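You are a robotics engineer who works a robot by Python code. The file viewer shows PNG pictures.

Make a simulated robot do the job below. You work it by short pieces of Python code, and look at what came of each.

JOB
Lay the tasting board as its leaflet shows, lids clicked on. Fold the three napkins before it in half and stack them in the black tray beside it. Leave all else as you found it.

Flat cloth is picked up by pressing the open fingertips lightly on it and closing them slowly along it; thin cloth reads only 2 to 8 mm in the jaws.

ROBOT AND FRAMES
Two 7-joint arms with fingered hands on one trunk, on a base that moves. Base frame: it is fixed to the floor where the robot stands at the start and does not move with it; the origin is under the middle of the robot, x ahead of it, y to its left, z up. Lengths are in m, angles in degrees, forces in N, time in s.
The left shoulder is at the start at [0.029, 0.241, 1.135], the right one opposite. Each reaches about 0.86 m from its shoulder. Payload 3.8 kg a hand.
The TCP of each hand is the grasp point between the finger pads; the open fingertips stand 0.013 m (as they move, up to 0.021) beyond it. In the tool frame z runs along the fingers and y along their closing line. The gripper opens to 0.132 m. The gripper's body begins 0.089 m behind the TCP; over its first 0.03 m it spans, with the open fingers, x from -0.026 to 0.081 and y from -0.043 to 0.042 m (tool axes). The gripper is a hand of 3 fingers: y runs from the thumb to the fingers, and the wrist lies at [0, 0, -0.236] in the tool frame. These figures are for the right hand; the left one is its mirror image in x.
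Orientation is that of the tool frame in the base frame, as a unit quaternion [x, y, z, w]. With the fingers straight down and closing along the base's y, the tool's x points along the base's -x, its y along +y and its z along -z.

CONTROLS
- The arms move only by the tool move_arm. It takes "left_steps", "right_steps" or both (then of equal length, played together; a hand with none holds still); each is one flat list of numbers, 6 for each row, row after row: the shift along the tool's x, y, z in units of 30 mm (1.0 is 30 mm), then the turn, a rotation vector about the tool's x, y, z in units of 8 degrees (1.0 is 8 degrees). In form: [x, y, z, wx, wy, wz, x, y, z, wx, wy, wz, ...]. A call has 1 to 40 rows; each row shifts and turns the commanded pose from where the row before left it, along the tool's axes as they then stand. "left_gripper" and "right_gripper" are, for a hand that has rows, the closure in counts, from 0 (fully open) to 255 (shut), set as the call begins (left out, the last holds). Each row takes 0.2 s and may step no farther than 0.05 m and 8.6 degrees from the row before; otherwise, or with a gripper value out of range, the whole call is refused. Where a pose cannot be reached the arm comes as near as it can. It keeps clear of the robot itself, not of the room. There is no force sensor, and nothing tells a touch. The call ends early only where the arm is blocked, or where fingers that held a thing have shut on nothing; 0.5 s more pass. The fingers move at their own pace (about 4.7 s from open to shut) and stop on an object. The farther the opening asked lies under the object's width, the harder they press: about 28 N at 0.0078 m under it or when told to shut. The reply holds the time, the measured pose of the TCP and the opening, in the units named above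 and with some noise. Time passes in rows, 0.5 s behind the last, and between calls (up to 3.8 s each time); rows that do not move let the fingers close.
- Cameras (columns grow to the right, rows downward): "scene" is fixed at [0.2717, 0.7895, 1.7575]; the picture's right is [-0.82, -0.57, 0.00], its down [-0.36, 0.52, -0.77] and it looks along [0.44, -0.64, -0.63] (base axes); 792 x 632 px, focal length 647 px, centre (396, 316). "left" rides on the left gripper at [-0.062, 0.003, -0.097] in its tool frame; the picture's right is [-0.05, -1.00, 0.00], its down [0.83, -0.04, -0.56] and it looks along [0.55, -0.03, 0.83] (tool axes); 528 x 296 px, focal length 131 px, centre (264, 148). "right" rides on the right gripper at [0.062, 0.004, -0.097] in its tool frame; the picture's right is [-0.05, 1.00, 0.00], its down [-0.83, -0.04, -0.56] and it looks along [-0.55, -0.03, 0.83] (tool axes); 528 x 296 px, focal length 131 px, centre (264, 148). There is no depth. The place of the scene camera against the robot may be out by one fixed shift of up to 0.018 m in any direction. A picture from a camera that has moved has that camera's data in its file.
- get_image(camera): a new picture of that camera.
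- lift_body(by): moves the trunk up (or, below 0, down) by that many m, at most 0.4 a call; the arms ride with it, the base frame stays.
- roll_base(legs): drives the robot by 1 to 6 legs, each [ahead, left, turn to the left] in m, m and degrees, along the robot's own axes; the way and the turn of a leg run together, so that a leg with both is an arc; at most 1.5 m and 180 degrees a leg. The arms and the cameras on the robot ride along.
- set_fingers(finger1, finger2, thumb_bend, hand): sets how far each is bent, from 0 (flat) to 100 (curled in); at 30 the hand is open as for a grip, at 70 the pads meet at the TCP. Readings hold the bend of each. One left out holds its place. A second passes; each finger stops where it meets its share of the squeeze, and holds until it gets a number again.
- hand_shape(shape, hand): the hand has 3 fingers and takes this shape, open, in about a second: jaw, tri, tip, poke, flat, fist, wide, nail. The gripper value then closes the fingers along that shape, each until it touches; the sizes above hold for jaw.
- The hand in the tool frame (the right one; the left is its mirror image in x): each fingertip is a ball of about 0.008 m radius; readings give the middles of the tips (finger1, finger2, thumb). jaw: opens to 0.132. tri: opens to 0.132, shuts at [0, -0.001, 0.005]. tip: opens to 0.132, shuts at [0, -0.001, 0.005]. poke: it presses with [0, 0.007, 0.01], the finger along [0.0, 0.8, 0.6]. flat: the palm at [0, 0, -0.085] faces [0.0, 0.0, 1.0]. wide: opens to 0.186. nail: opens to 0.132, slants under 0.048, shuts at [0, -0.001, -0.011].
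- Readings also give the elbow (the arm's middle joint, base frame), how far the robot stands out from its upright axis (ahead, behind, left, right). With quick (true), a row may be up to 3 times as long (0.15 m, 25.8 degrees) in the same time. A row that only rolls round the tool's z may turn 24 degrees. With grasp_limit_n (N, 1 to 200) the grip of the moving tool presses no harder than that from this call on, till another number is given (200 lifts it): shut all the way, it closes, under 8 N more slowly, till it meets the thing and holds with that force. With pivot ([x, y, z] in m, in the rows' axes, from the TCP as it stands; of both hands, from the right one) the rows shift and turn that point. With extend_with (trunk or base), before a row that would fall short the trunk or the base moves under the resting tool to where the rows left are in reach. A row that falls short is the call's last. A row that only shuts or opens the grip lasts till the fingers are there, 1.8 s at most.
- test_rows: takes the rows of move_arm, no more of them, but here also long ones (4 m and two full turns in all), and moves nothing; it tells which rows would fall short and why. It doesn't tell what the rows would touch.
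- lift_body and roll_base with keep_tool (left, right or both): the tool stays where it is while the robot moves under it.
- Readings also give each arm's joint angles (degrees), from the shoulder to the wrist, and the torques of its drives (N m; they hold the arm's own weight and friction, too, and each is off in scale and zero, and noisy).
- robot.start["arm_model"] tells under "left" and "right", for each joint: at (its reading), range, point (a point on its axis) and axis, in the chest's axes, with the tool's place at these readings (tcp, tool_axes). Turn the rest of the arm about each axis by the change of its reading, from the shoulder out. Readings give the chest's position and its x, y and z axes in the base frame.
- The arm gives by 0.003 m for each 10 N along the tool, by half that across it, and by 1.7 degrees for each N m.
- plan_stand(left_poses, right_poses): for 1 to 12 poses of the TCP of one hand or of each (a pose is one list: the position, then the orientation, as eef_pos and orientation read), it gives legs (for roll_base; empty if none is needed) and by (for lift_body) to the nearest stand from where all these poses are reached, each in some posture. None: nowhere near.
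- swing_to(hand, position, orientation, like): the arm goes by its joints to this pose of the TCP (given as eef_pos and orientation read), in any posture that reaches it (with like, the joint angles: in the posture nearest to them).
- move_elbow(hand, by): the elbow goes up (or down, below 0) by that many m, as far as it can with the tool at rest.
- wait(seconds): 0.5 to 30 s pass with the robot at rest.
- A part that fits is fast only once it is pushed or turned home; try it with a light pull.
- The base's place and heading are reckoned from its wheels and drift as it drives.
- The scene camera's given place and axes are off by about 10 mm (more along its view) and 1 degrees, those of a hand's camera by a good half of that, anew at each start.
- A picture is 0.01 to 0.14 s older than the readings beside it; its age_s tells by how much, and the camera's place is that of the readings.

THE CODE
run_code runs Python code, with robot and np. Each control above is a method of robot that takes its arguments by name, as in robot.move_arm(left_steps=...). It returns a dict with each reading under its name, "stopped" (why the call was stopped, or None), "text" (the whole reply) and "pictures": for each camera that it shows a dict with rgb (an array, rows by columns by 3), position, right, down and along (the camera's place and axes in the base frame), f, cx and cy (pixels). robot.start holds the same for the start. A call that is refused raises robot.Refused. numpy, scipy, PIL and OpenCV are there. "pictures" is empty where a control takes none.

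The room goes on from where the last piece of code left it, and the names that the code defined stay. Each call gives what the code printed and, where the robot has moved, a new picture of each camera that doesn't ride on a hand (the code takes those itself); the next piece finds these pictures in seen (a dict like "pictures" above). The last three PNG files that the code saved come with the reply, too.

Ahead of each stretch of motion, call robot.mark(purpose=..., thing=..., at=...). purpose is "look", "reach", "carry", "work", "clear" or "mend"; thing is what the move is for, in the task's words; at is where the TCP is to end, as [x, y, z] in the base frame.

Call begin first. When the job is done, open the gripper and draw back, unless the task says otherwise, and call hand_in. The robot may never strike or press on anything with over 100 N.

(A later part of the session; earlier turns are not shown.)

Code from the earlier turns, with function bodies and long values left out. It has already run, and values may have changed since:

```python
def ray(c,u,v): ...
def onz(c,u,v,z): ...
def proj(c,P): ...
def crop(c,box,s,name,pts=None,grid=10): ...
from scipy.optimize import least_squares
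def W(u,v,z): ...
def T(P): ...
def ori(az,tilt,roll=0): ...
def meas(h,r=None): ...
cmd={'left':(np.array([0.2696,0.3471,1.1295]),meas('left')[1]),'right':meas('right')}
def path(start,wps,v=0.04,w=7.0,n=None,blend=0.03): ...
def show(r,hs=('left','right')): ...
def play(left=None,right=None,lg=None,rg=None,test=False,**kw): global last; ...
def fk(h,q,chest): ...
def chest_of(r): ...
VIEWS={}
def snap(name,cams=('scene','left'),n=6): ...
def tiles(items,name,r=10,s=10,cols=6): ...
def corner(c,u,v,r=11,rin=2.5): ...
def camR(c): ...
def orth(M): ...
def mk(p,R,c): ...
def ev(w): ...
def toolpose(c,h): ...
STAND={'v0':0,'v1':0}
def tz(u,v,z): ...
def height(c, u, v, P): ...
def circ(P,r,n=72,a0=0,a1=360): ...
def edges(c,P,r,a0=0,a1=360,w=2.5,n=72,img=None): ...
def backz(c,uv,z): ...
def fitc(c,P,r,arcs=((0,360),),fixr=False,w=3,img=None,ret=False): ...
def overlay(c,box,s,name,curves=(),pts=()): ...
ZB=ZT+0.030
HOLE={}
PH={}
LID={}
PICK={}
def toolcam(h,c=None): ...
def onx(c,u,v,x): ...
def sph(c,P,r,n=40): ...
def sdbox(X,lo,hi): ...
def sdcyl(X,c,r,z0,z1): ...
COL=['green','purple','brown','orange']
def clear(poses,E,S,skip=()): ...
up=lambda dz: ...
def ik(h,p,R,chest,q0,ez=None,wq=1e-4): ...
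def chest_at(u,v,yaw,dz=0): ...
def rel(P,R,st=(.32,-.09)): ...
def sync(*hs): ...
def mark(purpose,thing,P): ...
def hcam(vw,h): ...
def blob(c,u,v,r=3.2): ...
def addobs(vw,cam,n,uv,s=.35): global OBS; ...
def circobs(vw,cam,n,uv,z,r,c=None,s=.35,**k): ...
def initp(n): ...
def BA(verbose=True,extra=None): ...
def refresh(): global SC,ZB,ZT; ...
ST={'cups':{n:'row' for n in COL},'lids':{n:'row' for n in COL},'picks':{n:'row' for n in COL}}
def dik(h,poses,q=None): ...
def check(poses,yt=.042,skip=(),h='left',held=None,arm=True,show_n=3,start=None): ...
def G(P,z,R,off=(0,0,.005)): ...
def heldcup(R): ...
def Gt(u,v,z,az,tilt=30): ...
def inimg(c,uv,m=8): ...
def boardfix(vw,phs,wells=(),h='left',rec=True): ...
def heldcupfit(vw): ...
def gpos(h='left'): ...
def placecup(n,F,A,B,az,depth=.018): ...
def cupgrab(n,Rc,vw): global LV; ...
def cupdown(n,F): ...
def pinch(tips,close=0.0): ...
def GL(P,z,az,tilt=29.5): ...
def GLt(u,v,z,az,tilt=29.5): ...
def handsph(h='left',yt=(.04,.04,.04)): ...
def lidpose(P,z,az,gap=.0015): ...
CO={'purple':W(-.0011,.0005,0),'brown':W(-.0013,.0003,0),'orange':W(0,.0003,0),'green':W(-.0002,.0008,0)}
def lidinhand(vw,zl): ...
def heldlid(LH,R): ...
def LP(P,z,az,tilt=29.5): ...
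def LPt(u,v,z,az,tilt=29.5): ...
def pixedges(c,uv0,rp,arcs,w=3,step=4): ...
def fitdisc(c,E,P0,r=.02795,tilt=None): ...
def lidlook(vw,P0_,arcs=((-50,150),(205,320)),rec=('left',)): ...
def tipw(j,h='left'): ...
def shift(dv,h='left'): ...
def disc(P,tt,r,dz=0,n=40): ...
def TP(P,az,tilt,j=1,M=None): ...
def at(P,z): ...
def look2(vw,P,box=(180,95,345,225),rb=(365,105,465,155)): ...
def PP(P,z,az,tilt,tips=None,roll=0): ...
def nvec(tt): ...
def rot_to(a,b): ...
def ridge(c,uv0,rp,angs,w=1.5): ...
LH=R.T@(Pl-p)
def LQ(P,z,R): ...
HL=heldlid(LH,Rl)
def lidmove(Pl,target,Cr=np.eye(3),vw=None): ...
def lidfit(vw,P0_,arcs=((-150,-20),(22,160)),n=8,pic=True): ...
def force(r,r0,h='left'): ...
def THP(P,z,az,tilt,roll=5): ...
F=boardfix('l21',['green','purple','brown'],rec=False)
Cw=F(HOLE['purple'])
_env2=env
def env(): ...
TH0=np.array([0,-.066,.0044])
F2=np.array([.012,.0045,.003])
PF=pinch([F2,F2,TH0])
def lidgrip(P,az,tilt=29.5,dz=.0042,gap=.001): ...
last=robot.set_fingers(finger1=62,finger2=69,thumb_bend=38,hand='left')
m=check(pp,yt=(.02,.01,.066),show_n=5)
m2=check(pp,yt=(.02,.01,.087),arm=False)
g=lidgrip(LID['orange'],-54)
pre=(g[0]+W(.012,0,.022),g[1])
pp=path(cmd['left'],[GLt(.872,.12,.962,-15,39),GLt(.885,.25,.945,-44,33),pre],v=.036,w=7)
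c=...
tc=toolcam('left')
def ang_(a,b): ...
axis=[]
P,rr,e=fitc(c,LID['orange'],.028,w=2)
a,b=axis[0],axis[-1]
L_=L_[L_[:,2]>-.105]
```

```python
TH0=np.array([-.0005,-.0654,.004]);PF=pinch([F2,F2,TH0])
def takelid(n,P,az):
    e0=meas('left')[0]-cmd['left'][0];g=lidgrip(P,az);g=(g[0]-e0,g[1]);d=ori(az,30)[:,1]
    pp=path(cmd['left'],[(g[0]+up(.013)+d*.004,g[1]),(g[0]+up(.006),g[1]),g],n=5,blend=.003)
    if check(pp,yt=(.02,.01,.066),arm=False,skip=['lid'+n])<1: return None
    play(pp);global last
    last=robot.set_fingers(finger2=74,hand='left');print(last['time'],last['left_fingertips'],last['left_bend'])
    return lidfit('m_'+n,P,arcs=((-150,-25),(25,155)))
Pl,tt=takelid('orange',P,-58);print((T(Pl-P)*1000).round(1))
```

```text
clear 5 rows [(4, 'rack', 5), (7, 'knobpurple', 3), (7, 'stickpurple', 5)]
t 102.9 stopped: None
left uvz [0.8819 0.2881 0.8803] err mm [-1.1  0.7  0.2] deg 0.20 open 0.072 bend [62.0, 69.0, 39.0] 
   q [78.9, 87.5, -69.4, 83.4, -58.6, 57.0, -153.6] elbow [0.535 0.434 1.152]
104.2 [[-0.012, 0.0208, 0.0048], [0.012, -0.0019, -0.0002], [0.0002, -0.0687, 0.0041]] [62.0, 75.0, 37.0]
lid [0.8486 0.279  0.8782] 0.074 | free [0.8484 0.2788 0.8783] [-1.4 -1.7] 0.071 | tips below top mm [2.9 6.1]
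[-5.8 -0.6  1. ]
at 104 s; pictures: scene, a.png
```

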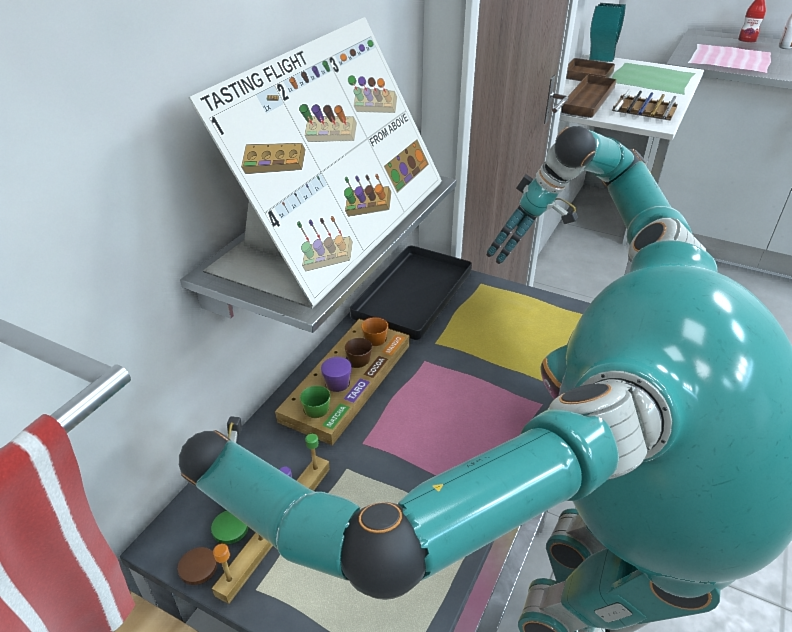

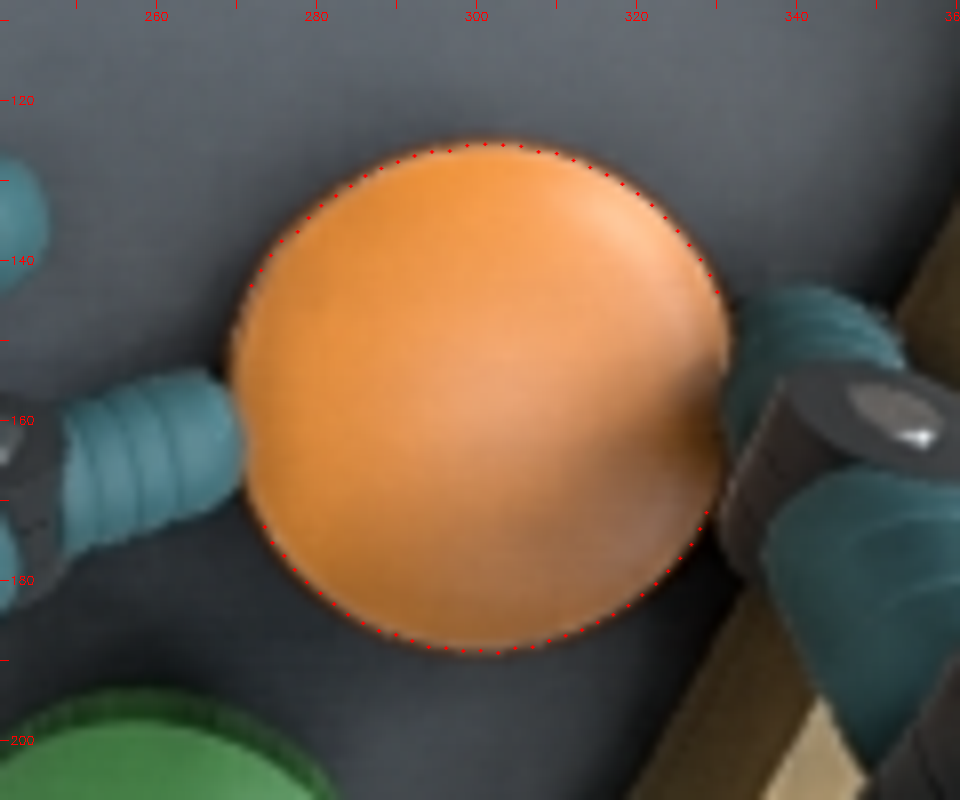

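```python
def carrylid(n,Pl,az0,via,azp=-48):
    global LH,HL
    p,R=meas('left');LH=R.T@(Pl-p);HL=heldlid(LH,R);ST['lids'][n]='hand';s=T(Pl);h=T(HOLE[n]+CO[n]);e=W(-.001,0,.001)
    def Q(u,v,z,az,tilt=29.5): return G(W(u,v,0)-e,z-e[2],ori(az,tilt)@PF[1],LH)
    w=[Q(s[0]+.010,s[1]+.002,s[2]+.007,az0),Q(s[0]+.03,s[1]-.005,.905,az0)]+[Q(*x) for x in via]+[Q(h[0]-.001,h[1],.9475,azp)]
    pp=path(cmd['left'],w[:1],n=2)+path(w[0],w[1:],v=.036,blend=.025)
    m=check(pp[2:],yt=(.02,.002,.068),held=HL,show_n=6,start=pp[1]);return pp,m
h=T(HOLE['orange'])
pp,m=carrylid('orange',Pl,-58,[(.885,.20,.957,-48,36),(.875,.10,.963,-42,39),(.865,-.07,.962,-45,39)])
if m>=3:
    mark('carry','orange lid',pp[-1][0]-up(.009));r=play(pp);print(r['left_fingertips'],r['left_bend'])
    Pl,tt=lidfit('m2',at(HOLE['orange'],.9475),arcs=((-150,-25),(25,155)));c=hcam('m2','left')
    overlay(c,(180,60,400,280),5,'b.png',[circ(HOLE[n]+CO[n]+up(.0347),.0263,36) for n in COL]+[circ(PH[n],.003,8) for n in COL])
```

```text
pred q [108.  48. -78.  95. -96.  59. -74.] elbow [0.691 0.249 1.172]
  clear 14 rows [(-3, 'shelf', 14), (2, 'cuporange', 14), (5, 'lidpurple', 10), (8, 'cupbrown', 13), (14, 'cupgreen', 7), (14, 'cuppurple', 10)]
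at 104 s; pictures: none, as the robot has not moved
```

```python
mark('carry','orange lid',pp[-1][0]-up(.009));s=T(Pl);e=W(-.001,0,.001)
def Q(u,v,z,az,tilt=29.5): return G(W(u,v,0)-e,z-e[2],ori(az,tilt)@PF[1],LH)
w=[Q(s[0]+.010,s[1]+.002,s[2]+.007,-58),Q(s[0]+.035,s[1]-.008,.91,-55)]
r=play(path(cmd['left'],w,n=4,blend=.004));print(r['left_fingertips'],r['left_bend'])
last=robot.move_elbow(hand='left',by=-0.085);show(last,['left']);print(last['left_fingertips'])
pp=path(cmd['left'],[Q(.885,.20,.957,-48,36),Q(.875,.10,.964,-42,39),Q(.865,-.07,.963,-45,39),Q(h[0]-.001,h[1],.948,-48)],v=.036,blend=.025)
m=check(pp,yt=(.02,.002,.068),held=HL,show_n=6)
d=snap('tmp',('left',));crop(d['left'],(220,90,400,220),6,'a.png')
```

```text
t 105.4 stopped: None
left uvz [0.9174 0.2822 0.9122] err mm [-0.5  0.5  0.4] deg 0.18 open 0.0745 bend [62.0, 74.0, 38.0] 
   q [84.3, 83.3, -68.6, 76.7, -61.0, 61.9, -148.9] elbow [0.558 0.419 1.153]
[[-0.012, 0.0208, 0.0048], [0.0119, 0.0008, 0.0006], [0.0002, -0.0672, 0.0036]] [62.0, 74.0, 38.0]
t 106.8 stopped: None
left uvz [0.9171 0.2819 0.9121] err mm [-0.9  0.1  0.3] deg 0.19 open 0.0745 bend [62.0, 74.0, 38.0] 
   q [62.5, 72.4, -28.1, 75.7, -82.7, 78.0, -143.4] elbow [0.559 0.414 1.076]
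[[-0.012, 0.0208, 0.0048], [0.0119, 0.0008, 0.0006], [0.0002, -0.0672, 0.0036]]
  pred q [  89.   39.  -49.   94. -112.   80.  -80.] elbow [0.689 0.235 1.069]
  clear 13 rows [(3, 'cuporange', 13), (6, 'lidpurple', 9), (9, 'cupbrown', 12), (10, 'shelf', 13), (14, 'cupgreen', 5), (15, 'cuppurple', 9)]
at 107 s; pictures: scene, a.png
```

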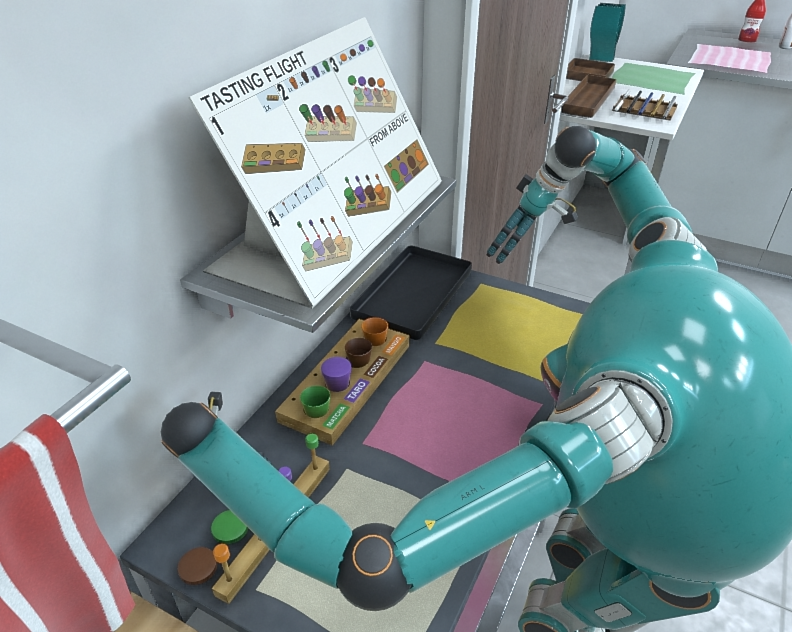

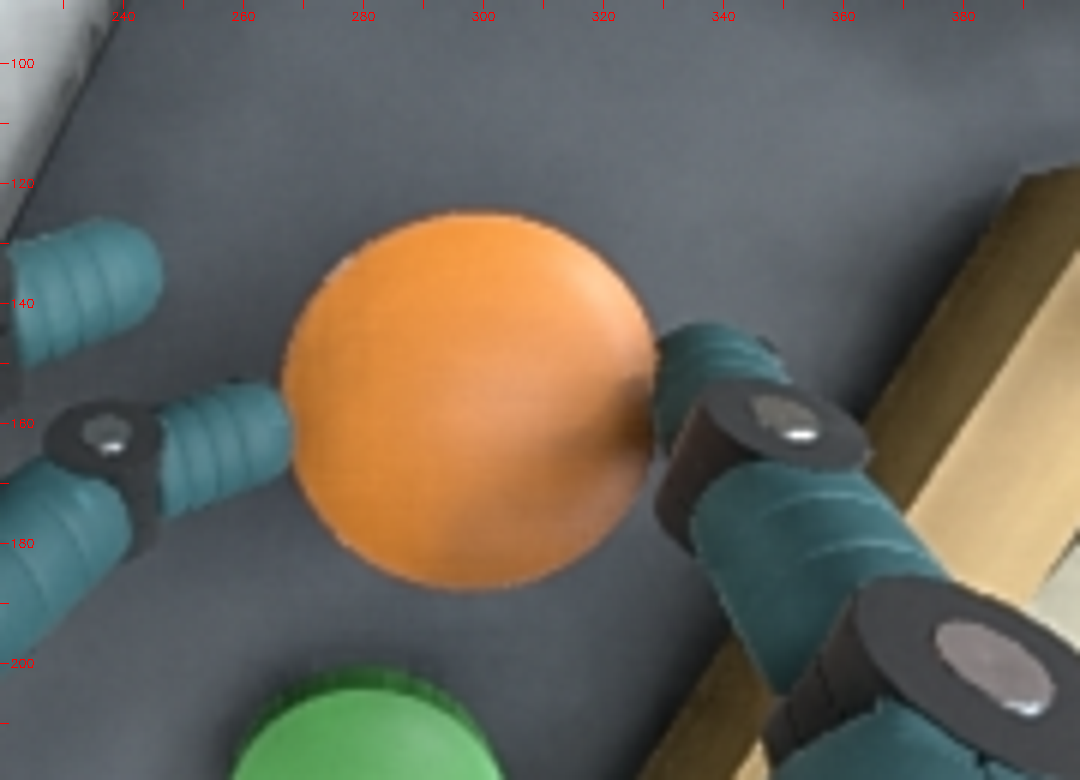

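```python
def refit(vw='tmp'):
    global LH
    p,R=meas('left');Pl,tt=lidfit(vw,p+R@LH,arcs=((-150,-25),(25,155)),pic=False);LH=R.T@(Pl-p);return Pl,tt
Pl,tt=refit()
azv=lambda az: W(np.cos(np.radians(az)),np.sin(np.radians(az)),0)
def overcup(n,via,az=-48):
    h=T(HOLE[n]+CO[n]-azv(az)*.010)
    pp=path(cmd['left'],[Q(*x) for x in via]+[Q(h[0]-.001,h[1],.948,az)],v=.036,blend=.025)
    m=check(pp,yt=(.02,.002,.068),held=HL,show_n=6)
    if m<2: return False
    r=play(pp);print(r['left_fingertips'],r['left_bend']);vw='o_'+n
    Pl,tt=refit(vw);c=hcam(vw,'left')
    overlay(c,(200,70,400,230),6,'b.png',[circ(HOLE[k]+CO[k]+up(.0347),.0263,36) for k in COL]+[circ(PH[k],.003,8) for k in COL]+[circ(Pl,.028,18)]);return Pl,tt
Pl,tt=overcup('orange',[(.885,.20,.957,-48,36),(.875,.10,.964,-42,39),(.86,-.06,.963,-45,39)])
```

```text
lid [0.8864 0.2716 0.909 ] 0.098 | free [0.8864 0.2716 0.9089] [0.7 0.1] 0.091 | tips below top mm [3.2 5.2]
  pred q [  88.   40.  -49.   97. -112.   81.  -79.] elbow [0.686 0.244 1.068]
  clear 13 rows [(3, 'cuporange', 13), (6, 'lidpurple', 9), (7, 'cupbrown', 12), (10, 'shelf', 13), (14, 'cupgreen', 5), (15, 'cuppurple', 9)]
t 109.9 stopped: None
left uvz [ 0.8825 -0.1024  0.95  ] err mm [-1.5  0.2 -0. ] deg 0.34 open 0.0745 bend [62.0, 74.0, 38.0] 
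   q [87.6, 39.8, -47.6, 97.6, -112.3, 81.6, -79.0] elbow [0.686 0.243 1.064]
[[-0.012, 0.0208, 0.0048], [0.0119, 0.0008, 0.0006], [0.0002, -0.0672, 0.0036]] [62.0, 74.0, 38.0]
lid [ 0.8531 -0.1162  0.9466] 0.16 | free [ 0.8533 -0.1164  0.9462] [ 2.  -2.2] 0.146 | tips below top mm [2.8 5. ]
at 110 s; pictures: scene, b.png
```

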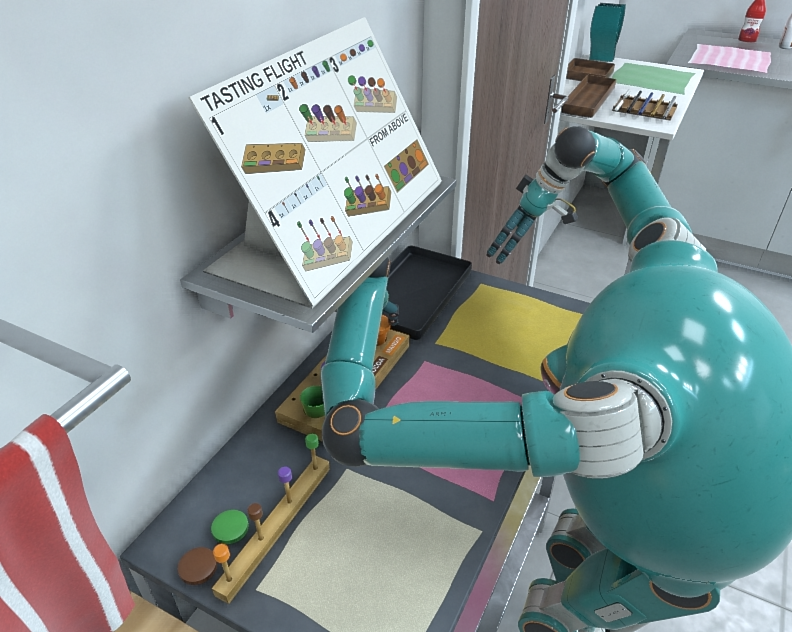

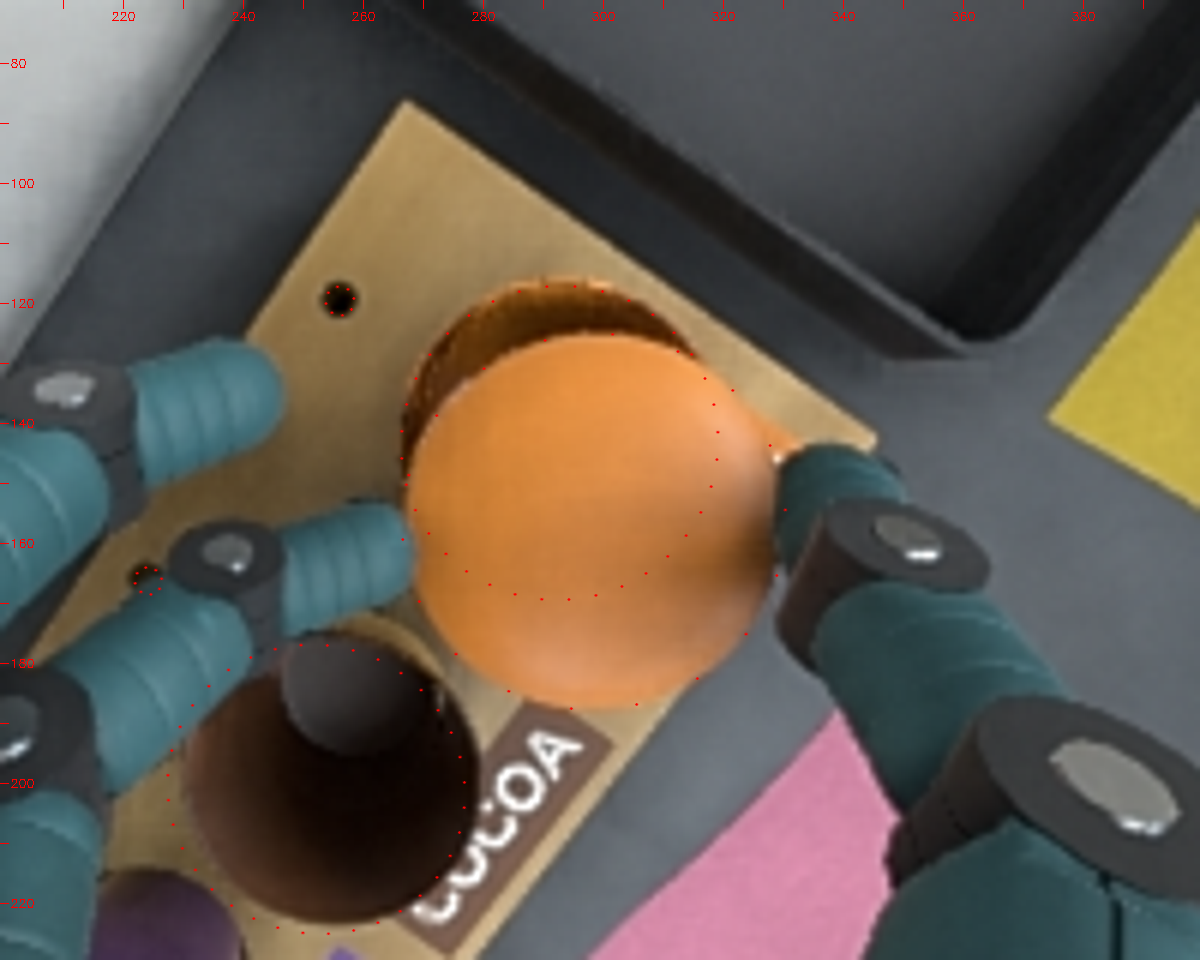

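```python
def rimfit(vw,n,a0,a1):
    c=hcam(vw,'left');P0_=HOLE[n]+CO[n]+up(.0347);P=P0_.copy()
    for w in (3,1.5):
        E=edges(c,P,.026,a0,a1,w,40);X=backz(c,E,P[2])
        s_=least_squares(lambda x:np.r_[(np.linalg.norm(X[:,:2]-x,axis=1)-.026)*1000,(x-P0_[:2])*300],P[:2],loss='cauchy',f_scale=.4,x_scale=.001);P[:2]=s_.x
    print('rim vs expected mm',(T(P-P0_)*1000).round(1),'res',np.median(np.abs(s_.fun[:-2])).round(2));return P
def seatlid(n,Pl,Cn):
    global last
    g1=lidmove(Pl,at(Cn,.9458));g2=lidmove(Pl,at(Cn,.9372))
    pp=path(cmd['left'],[g1],n=2)+[g1]+path(g1,[g2],n=3)
    r0=last;r=play(pp);print(r['left_fingertips'],'F',force(r,r0))
    P,tt=lidfit('s_'+n,at(Cn,.939),arcs=((-150,-25),(25,155)));print('off mm',(T(P-Cn)*1000).round(1));return P
Cn=rimfit('o_orange','orange',-95,25)
c=hcam('o_orange','left');uv=blob(c,256,119.3,5);print('pick hole off',T(onz(c,*uv,ZB)-PH['orange'])*1000)
Pb,rb,eb=fitc(c,HOLE['brown']+up(.0347),.0261,arcs=((100,300),),fixr=True);print('brown cup',T(Pb-HOLE['brown'])*1000,eb);CO['brown']=(Pb-HOLE['brown'])*[1,1,0]
P=seatlid('orange',Pl,Cn)
```

```text
rim vs expected mm [ 0.2 -0.6  0. ] res 0.21
pick hole off [ 0.0306 -0.1108 -0.0384]
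brown cup [-3.1001 -2.885  34.7   ] 0.2
t 111.3 stopped: None
left uvz [ 0.891  -0.1102  0.9425] err mm [-1.5  0.7  1.9] deg 0.28 open 0.0745 bend [62.0, 74.0, 38.0] 
   q [87.7, 38.2, -48.5, 94.9, -113.2, 80.1, -80.1] elbow [0.688 0.235 1.062]
[[-0.012, 0.0208, 0.0048], [0.0119, 0.0008, 0.0006], [-0.0007, -0.0677, 0.0036]] F [ 0.1 -0.1  2.8]
lid [ 0.8611 -0.1244  0.9393] 0.124 | free [ 0.8612 -0.1242  0.9397] [-0.5  2.2] 0.105 | tips below top mm [3.1 4.7]
off mm [-0.4  0.1  9.1]
at 111 s; pictures: scene, a.png
```

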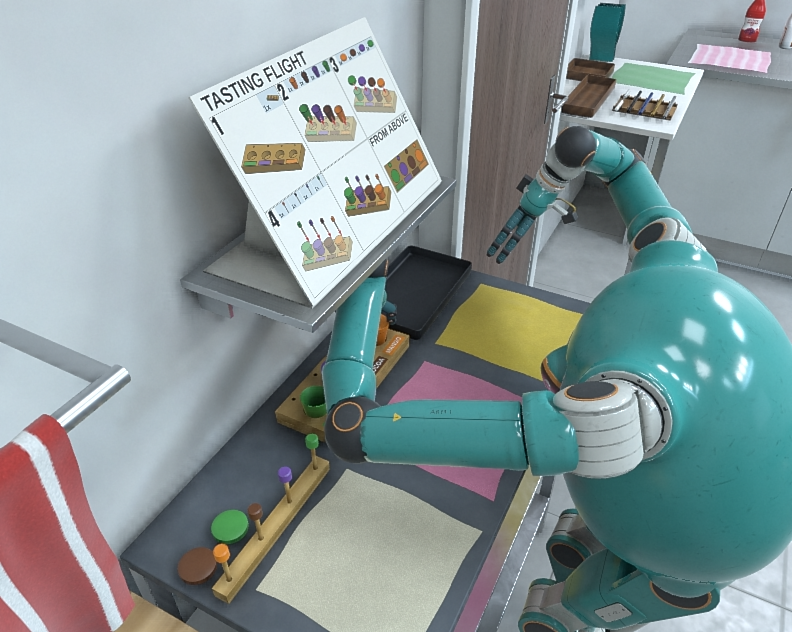

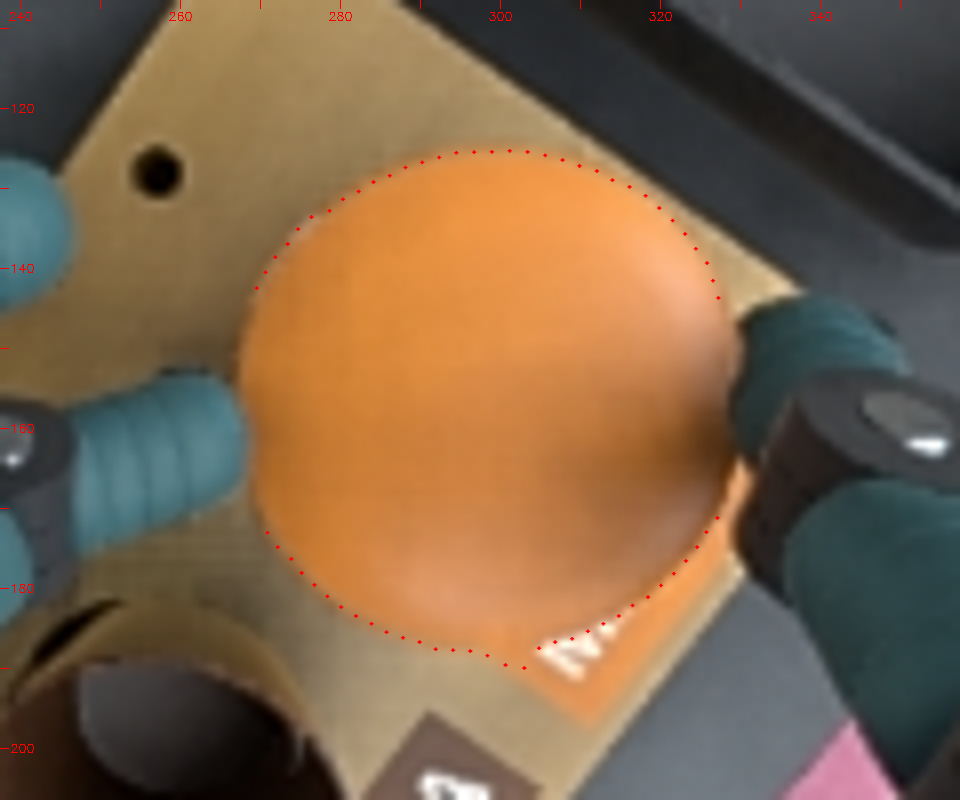

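```python
print(PF,TH0)
d=snap('now',cams=('scene','left','right'));STAND['now']=1
from PIL import Image
for k in ('scene','left','right'):
    im=Image.fromarray(np.clip(d[k]['rgb'],0,255).astype(np.uint8)); im=im.resize((im.width*2,im.height*2),Image.LANCZOS); im.save(k+'.png')
```

```text
(array([ 0.0057, -0.0305,  0.0035]), array([[ 0.9844, -0.176 ,  0.0012],
       [ 0.176 ,  0.9843, -0.0141],
       [ 0.0012,  0.0141,  0.9999]])) [-0.0005 -0.0654  0.004 ]
at 111 s; pictures: scene.png, left.png, right.png
```

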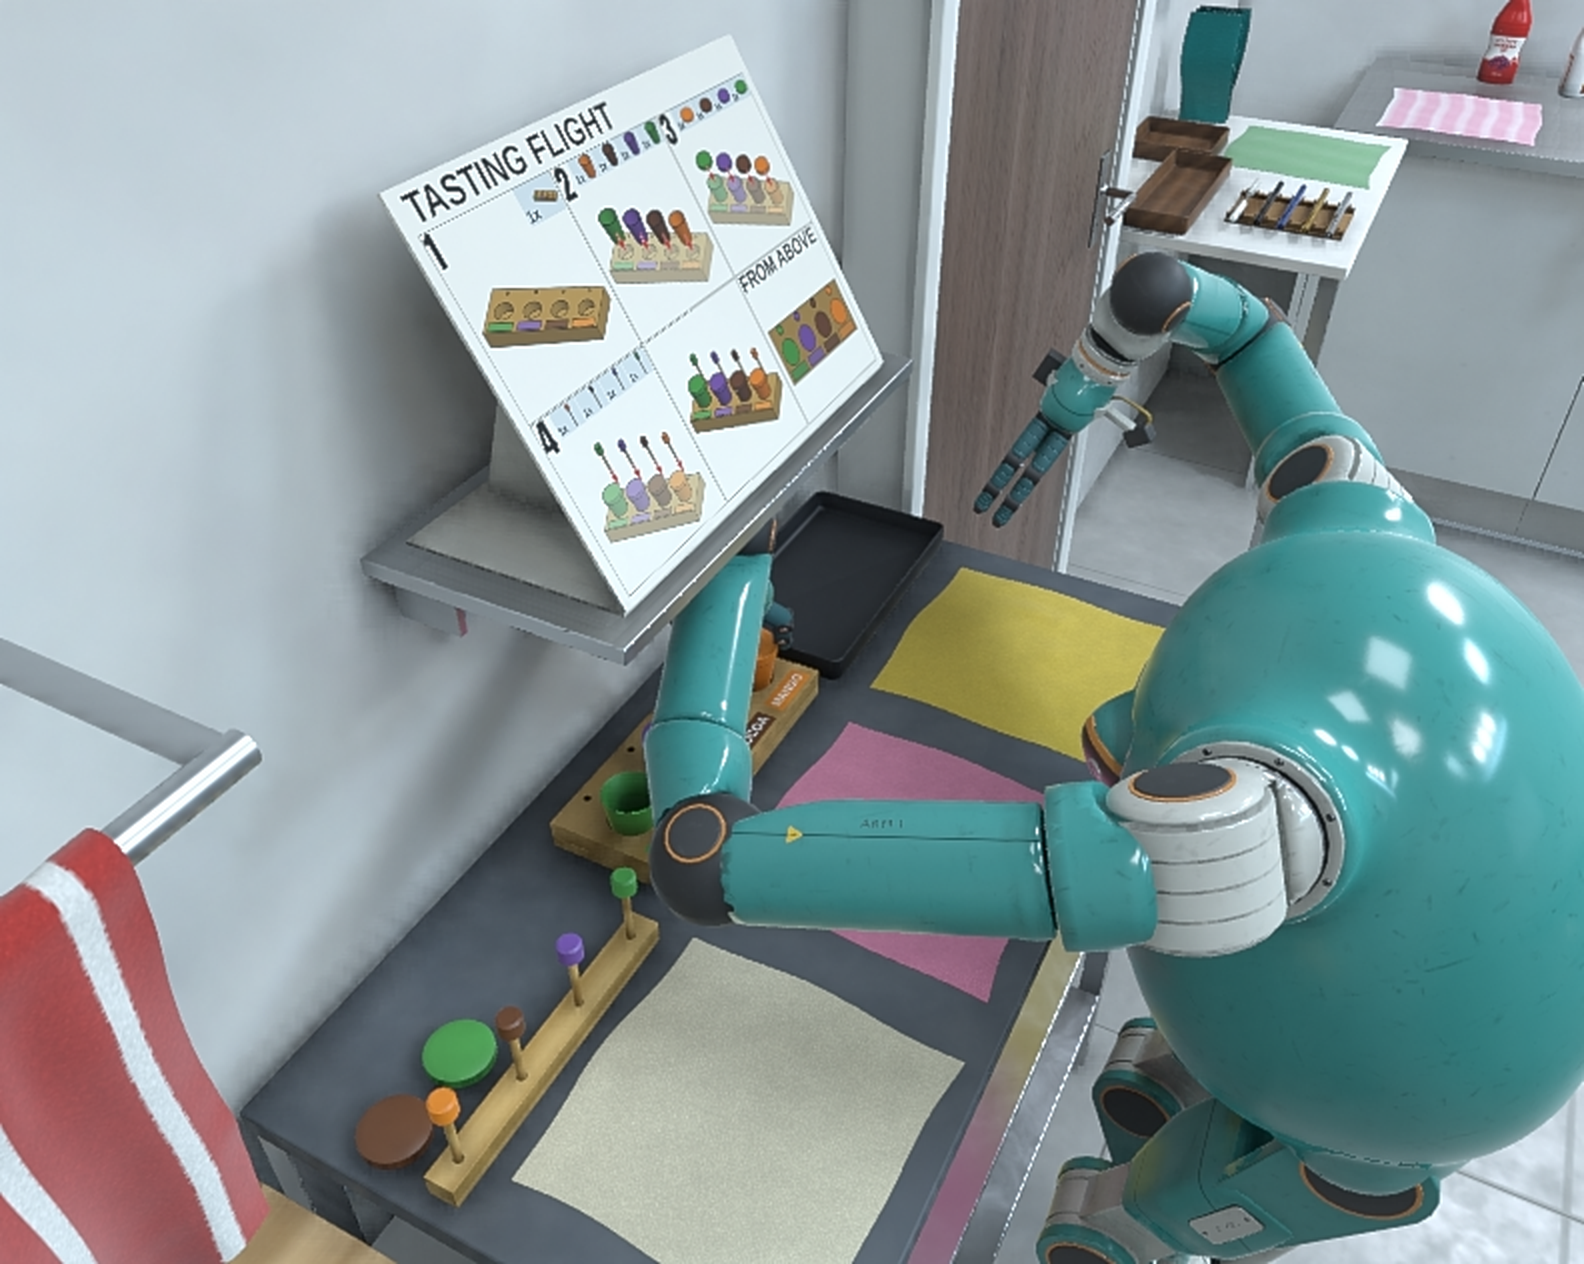

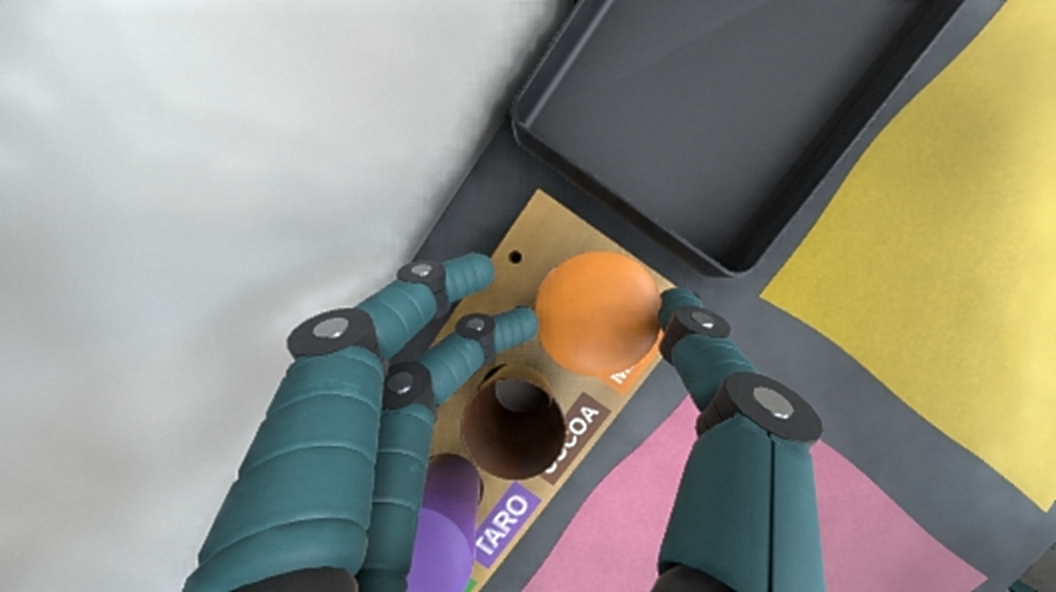

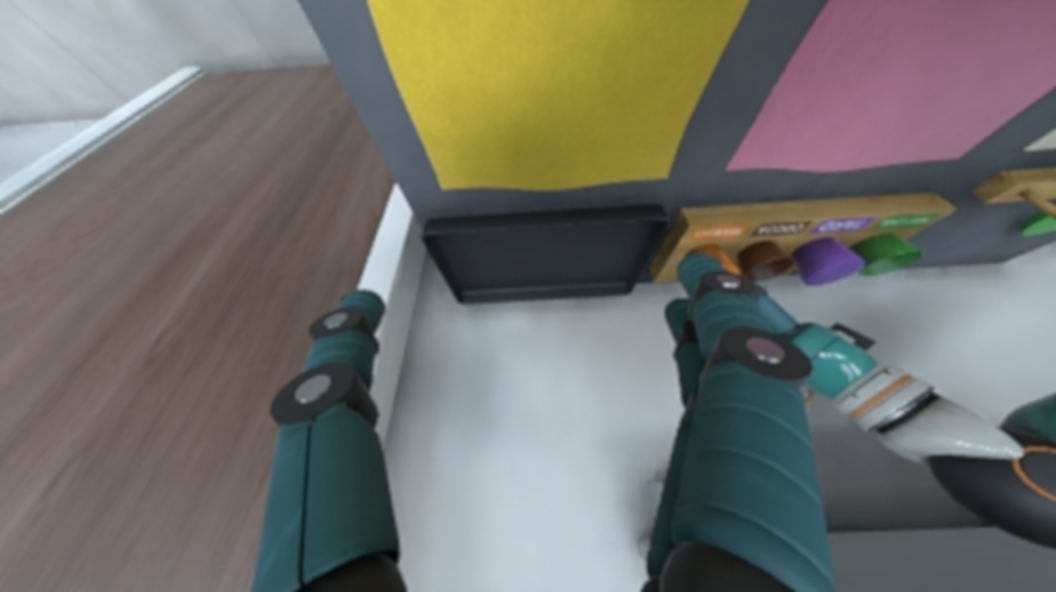

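```python
print(T(cmd['left'][0]),last['left_bend'],last['left_fingertips'])
ST['lids']['orange']='in'
for az in (-54,-56,-58,-60,-62):
    g=lidgrip(LID['green'],az);pre=(g[0]+W(.012,0,.022),g[1])
    print(az);check([pre,g],yt=(.02,.0105,.066),skip=['lidgreen'],start=pre,show_n=5,arm=False)
az=-58;g=lidgrip(LID['green'],az);pre=(g[0]+W(.012,0,.022),g[1])
h=T(HOLE['orange'])
w=[GLt(h[0],h[1],.952,-48,33),GLt(h[0]+.002,h[1]+.03,.963,-46,39),GLt(.875,.10,.964,-44,39),GLt(.885,.22,.957,-52,35),GLt(.885,.32,.935,-58,30),pre]
pp=path(cmd['left'],w[:1],n=2)+path(w[0],w[1:],v=.04,blend=.025)
check(pp[:2],yt=(.02,.012,.069),skip=['lidorange','cuporange'],show_n=5)
check(pp[2:],yt=(.02,.012,.069),show_n=6,start=pp[1]);print(len(pp))
```

```text
[ 0.8925 -0.1109  0.9406] [62.0, 74.0, 38.0] [[-0.012, 0.0208, 0.0048], [0.0119, 0.0008, 0.0006], [-0.0007, -0.0677, 0.0036]]
-54
  clear 2 rows [(5, 'rack', 2), (7, 'stickbrown', 2), (9, 'knobbrown', 2), (17, 'knoborange', 2), (21, 'lidbrown', 2)]
-56
  clear 2 rows [(4, 'rack', 2), (7, 'stickbrown', 2), (10, 'knobbrown', 2), (18, 'knoborange', 2), (23, 'lidbrown', 2)]
-58
  clear 2 rows [(4, 'rack', 2), (8, 'stickbrown', 2), (10, 'knobbrown', 2), (19, 'knoborange', 2), (25, 'lidbrown', 2)]
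-60
  clear 2 rows [(3, 'rack', 2), (8, 'stickbrown', 2), (10, 'knobbrown', 2), (20, 'knoborange', 2), (26, 'lidbrown', 2)]
-62
  clear 2 rows [(3, 'rack', 2), (9, 'stickbrown', 2), (11, 'knobbrown', 2), (22, 'knoborange', 2), (28, 'lidbrown', 2)]
  pred q [  87.   40.  -47.   98. -114.   79.  -78.] elbow [0.685 0.244 1.063]
  clear 2 rows [(7, 'shelf', 2), (24, 'cupbrown', 1), (32, 'board', 1), (48, 'wall', 1), (70, 'lidpurple', 1)]
  pred q [  59.   76.  -26.   65.  -77.   82. -160.] elbow [0.54  0.427 1.083]
  clear 15 rows [(7, 'lidorange', 1), (8, 'lidgreen', 15), (8, 'shelf', 1), (12, 'knobbrown', 15), (14, 'lidpurple', 5), (16, 'cuporange', 1)]
17
at 111 s; pictures: none, as the robot has not moved
```

```python
print([j['range'] for j in robot.start['arm_model']['left']['joints']] if 'joints' in robot.start['arm_model']['left'] else robot.start['arm_model']['left'].keys())
az=-56;g=lidgrip(LID['green'],az);pre=(g[0]+W(.012,0,.022),g[1])
w=[GLt(h[0],h[1],.952,-48,33),GLt(h[0]+.002,h[1]+.03,.963,-46,39),GLt(.875,.10,.964,-44,39),GLt(.885,.22,.957,-52,35),GLt(.885,.32,.935,-56,30),pre]
pp=path(cmd['left'],w[:1],n=2)+path(w[0],w[1:],v=.04,blend=.025)
m=check(pp[2:],yt=(.02,.012,.069),show_n=6,start=pp[1])
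r=play(pp,test=True)
if m>4 and 'short' not in r['text'].lower().replace('no row falls short','').replace('none',''):
    pass
```

```text
dict_keys(['at', 'range', 'point', 'axis', 'slides', 'tcp', 'tool_axes'])
  pred q [  58.   77.  -26.   67.  -77.   81. -158.] elbow [0.536 0.43  1.083]
  clear 15 rows [(7, 'lidorange', 1), (8, 'lidgreen', 15), (8, 'shelf', 1), (12, 'knobbrown', 15), (14, 'lidpurple', 5), (16, 'cuporange', 1)]
17 rows: every row is in reach
left fingertips at the last pose, as now bent (base frame): [[0.872, 0.46, 0.906], [0.844, 0.47, 0.897], [0.791, 0.424, 0.895]]
at 111 s; pictures: scene
```

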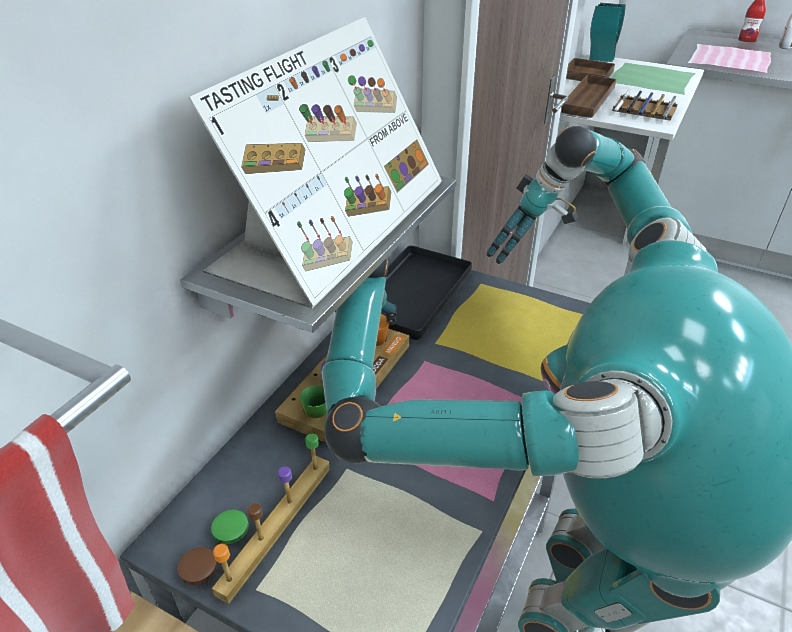

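```python
print(robot.start['arm_model']['left']['range'])
mark('clear','orange lid',w[0][0])
last=robot.set_fingers(finger2=69,thumb_bend=37,hand='left');print(last['left_fingertips'],last['left_bend'])
mark('reach','green lid',g[0])
r=play(pp);print(r['left_fingertips'])
STAND['pg']=1;snap('pg',('left',));c=hcam('pg','left')
P,rr,e_,E=fitc(c,LID['green'],.028,w=2,ret=True);print(T(P),rr,e_,T(LID['green']))
x,y=np.round(proj(c,P)).astype(int);crop(c,(x-90,y-70,x+90,y+70),6,'a.png',E)
```

```text
[[-66.0, 170.0], [-23.0, 147.0], [-147.0, 147.0], [2.0, 144.0], [-164.0, 164.0], [-115.0, 115.0], [-172.0, 172.0]]
[[-0.012, 0.0208, 0.0048], [0.0115, 0.0099, 0.0061], [-0.0007, -0.0677, 0.0036]] [62.0, 68.0, 38.0]
t 116.0 stopped: None
left uvz [0.8935 0.3651 0.9034] err mm [-1.   1.3  0.4] deg 0.11 open 0.0745 bend [62.0, 69.0, 38.0] 
   q [57.8, 77.1, -25.7, 66.8, -76.7, 80.4, -157.7] elbow [0.535 0.431 1.084]
[[-0.012, 0.0208, 0.0048], [0.0119, 0.0102, 0.0054], [-0.0001, -0.0673, 0.0041]]
[0.8543 0.3547 0.8771] 0.027937867058085455 0.07 [0.8551 0.3551 0.8771]
at 116 s; pictures: scene, a.png
```

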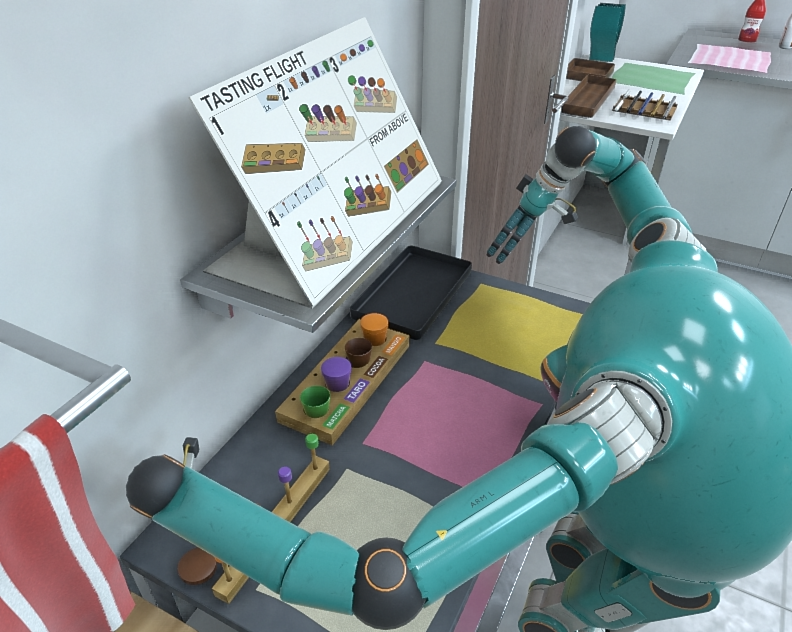

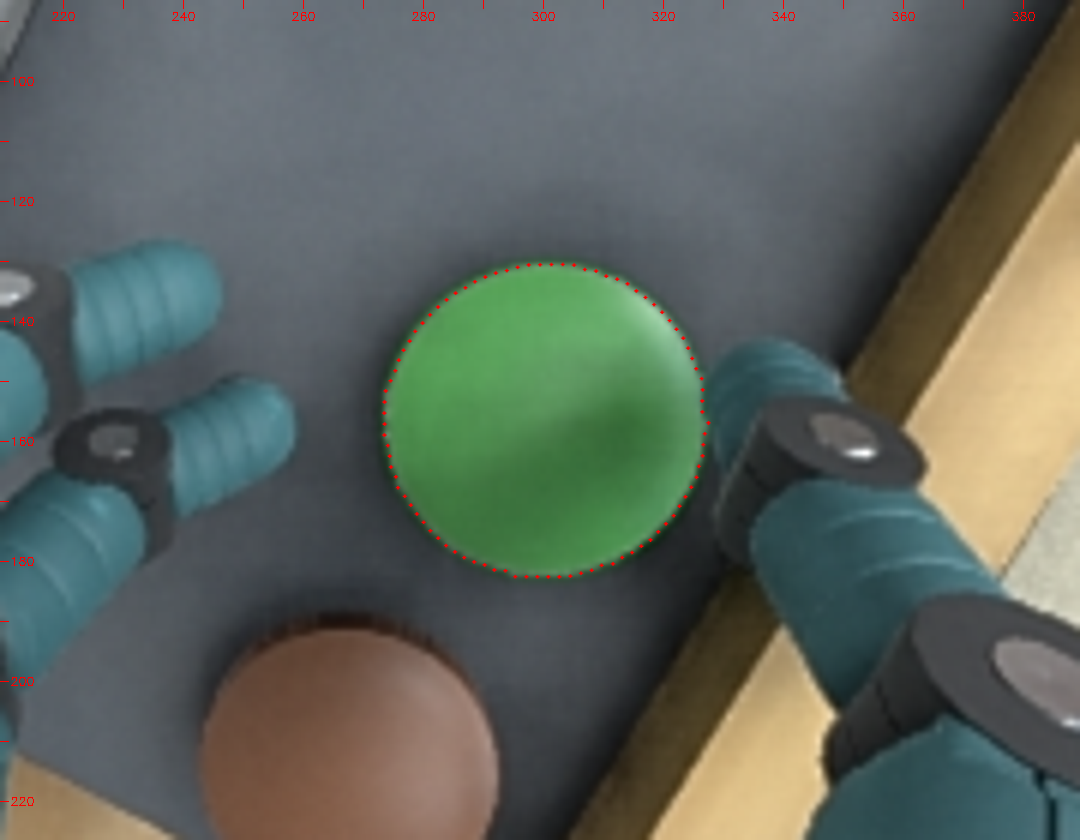

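```python
snap('sc_a',('scene',));STAND['sc_a']=1
def takelid(n,P,az):
    global last
    e0=meas('left')[0]-cmd['left'][0];g=lidgrip(P,az);g=(g[0]-e0,g[1]);d=ori(az,30)[:,1]
    pp=path(cmd['left'],[(g[0]+up(.013)+d*.003,g[1]),(g[0]+up(.006),g[1]),g],n=5,blend=.003)
    if check(pp,yt=(.02,.01,.0673),arm=False,skip=['lid'+n])<1: return None
    play(pp)
    last=robot.set_fingers(finger2=74,thumb_bend=38,hand='left');print(last['time'],last['left_fingertips'],last['left_bend'])
    return lidfit('m_'+n,P,arcs=((-150,-25),(25,155)))
Pl,tt=takelid('green',P,-56)
crop(VIEWS['sc_a']['scene'],(270,280,430,440),7,'b.png');
```

```text
clear 5 rows [(3, 'rack', 5), (7, 'knobbrown', 3), (7, 'stickbrown', 5)]
t 117.2 stopped: None
left uvz [0.8819 0.3625 0.8809] err mm [-0.7  0.4  0.4] deg 0.22 open 0.0745 bend [62.0, 69.0, 38.0] 
   q [53.1, 77.8, -25.0, 70.2, -75.9, 77.0, -157.4] elbow [0.522 0.436 1.077]
118.5 [[-0.012, 0.0208, 0.0048], [0.0121, -0.0004, 0.0001], [-0.0009, -0.0689, 0.0036]] [62.0, 75.0, 37.0]
lid [0.8501 0.3537 0.8779] 0.11 | free [0.8501 0.3537 0.8777] [ 0.9 -0.2] 0.111 | tips below top mm [2.4 4.4]
at 118 s; pictures: scene, a.png, b.png
```

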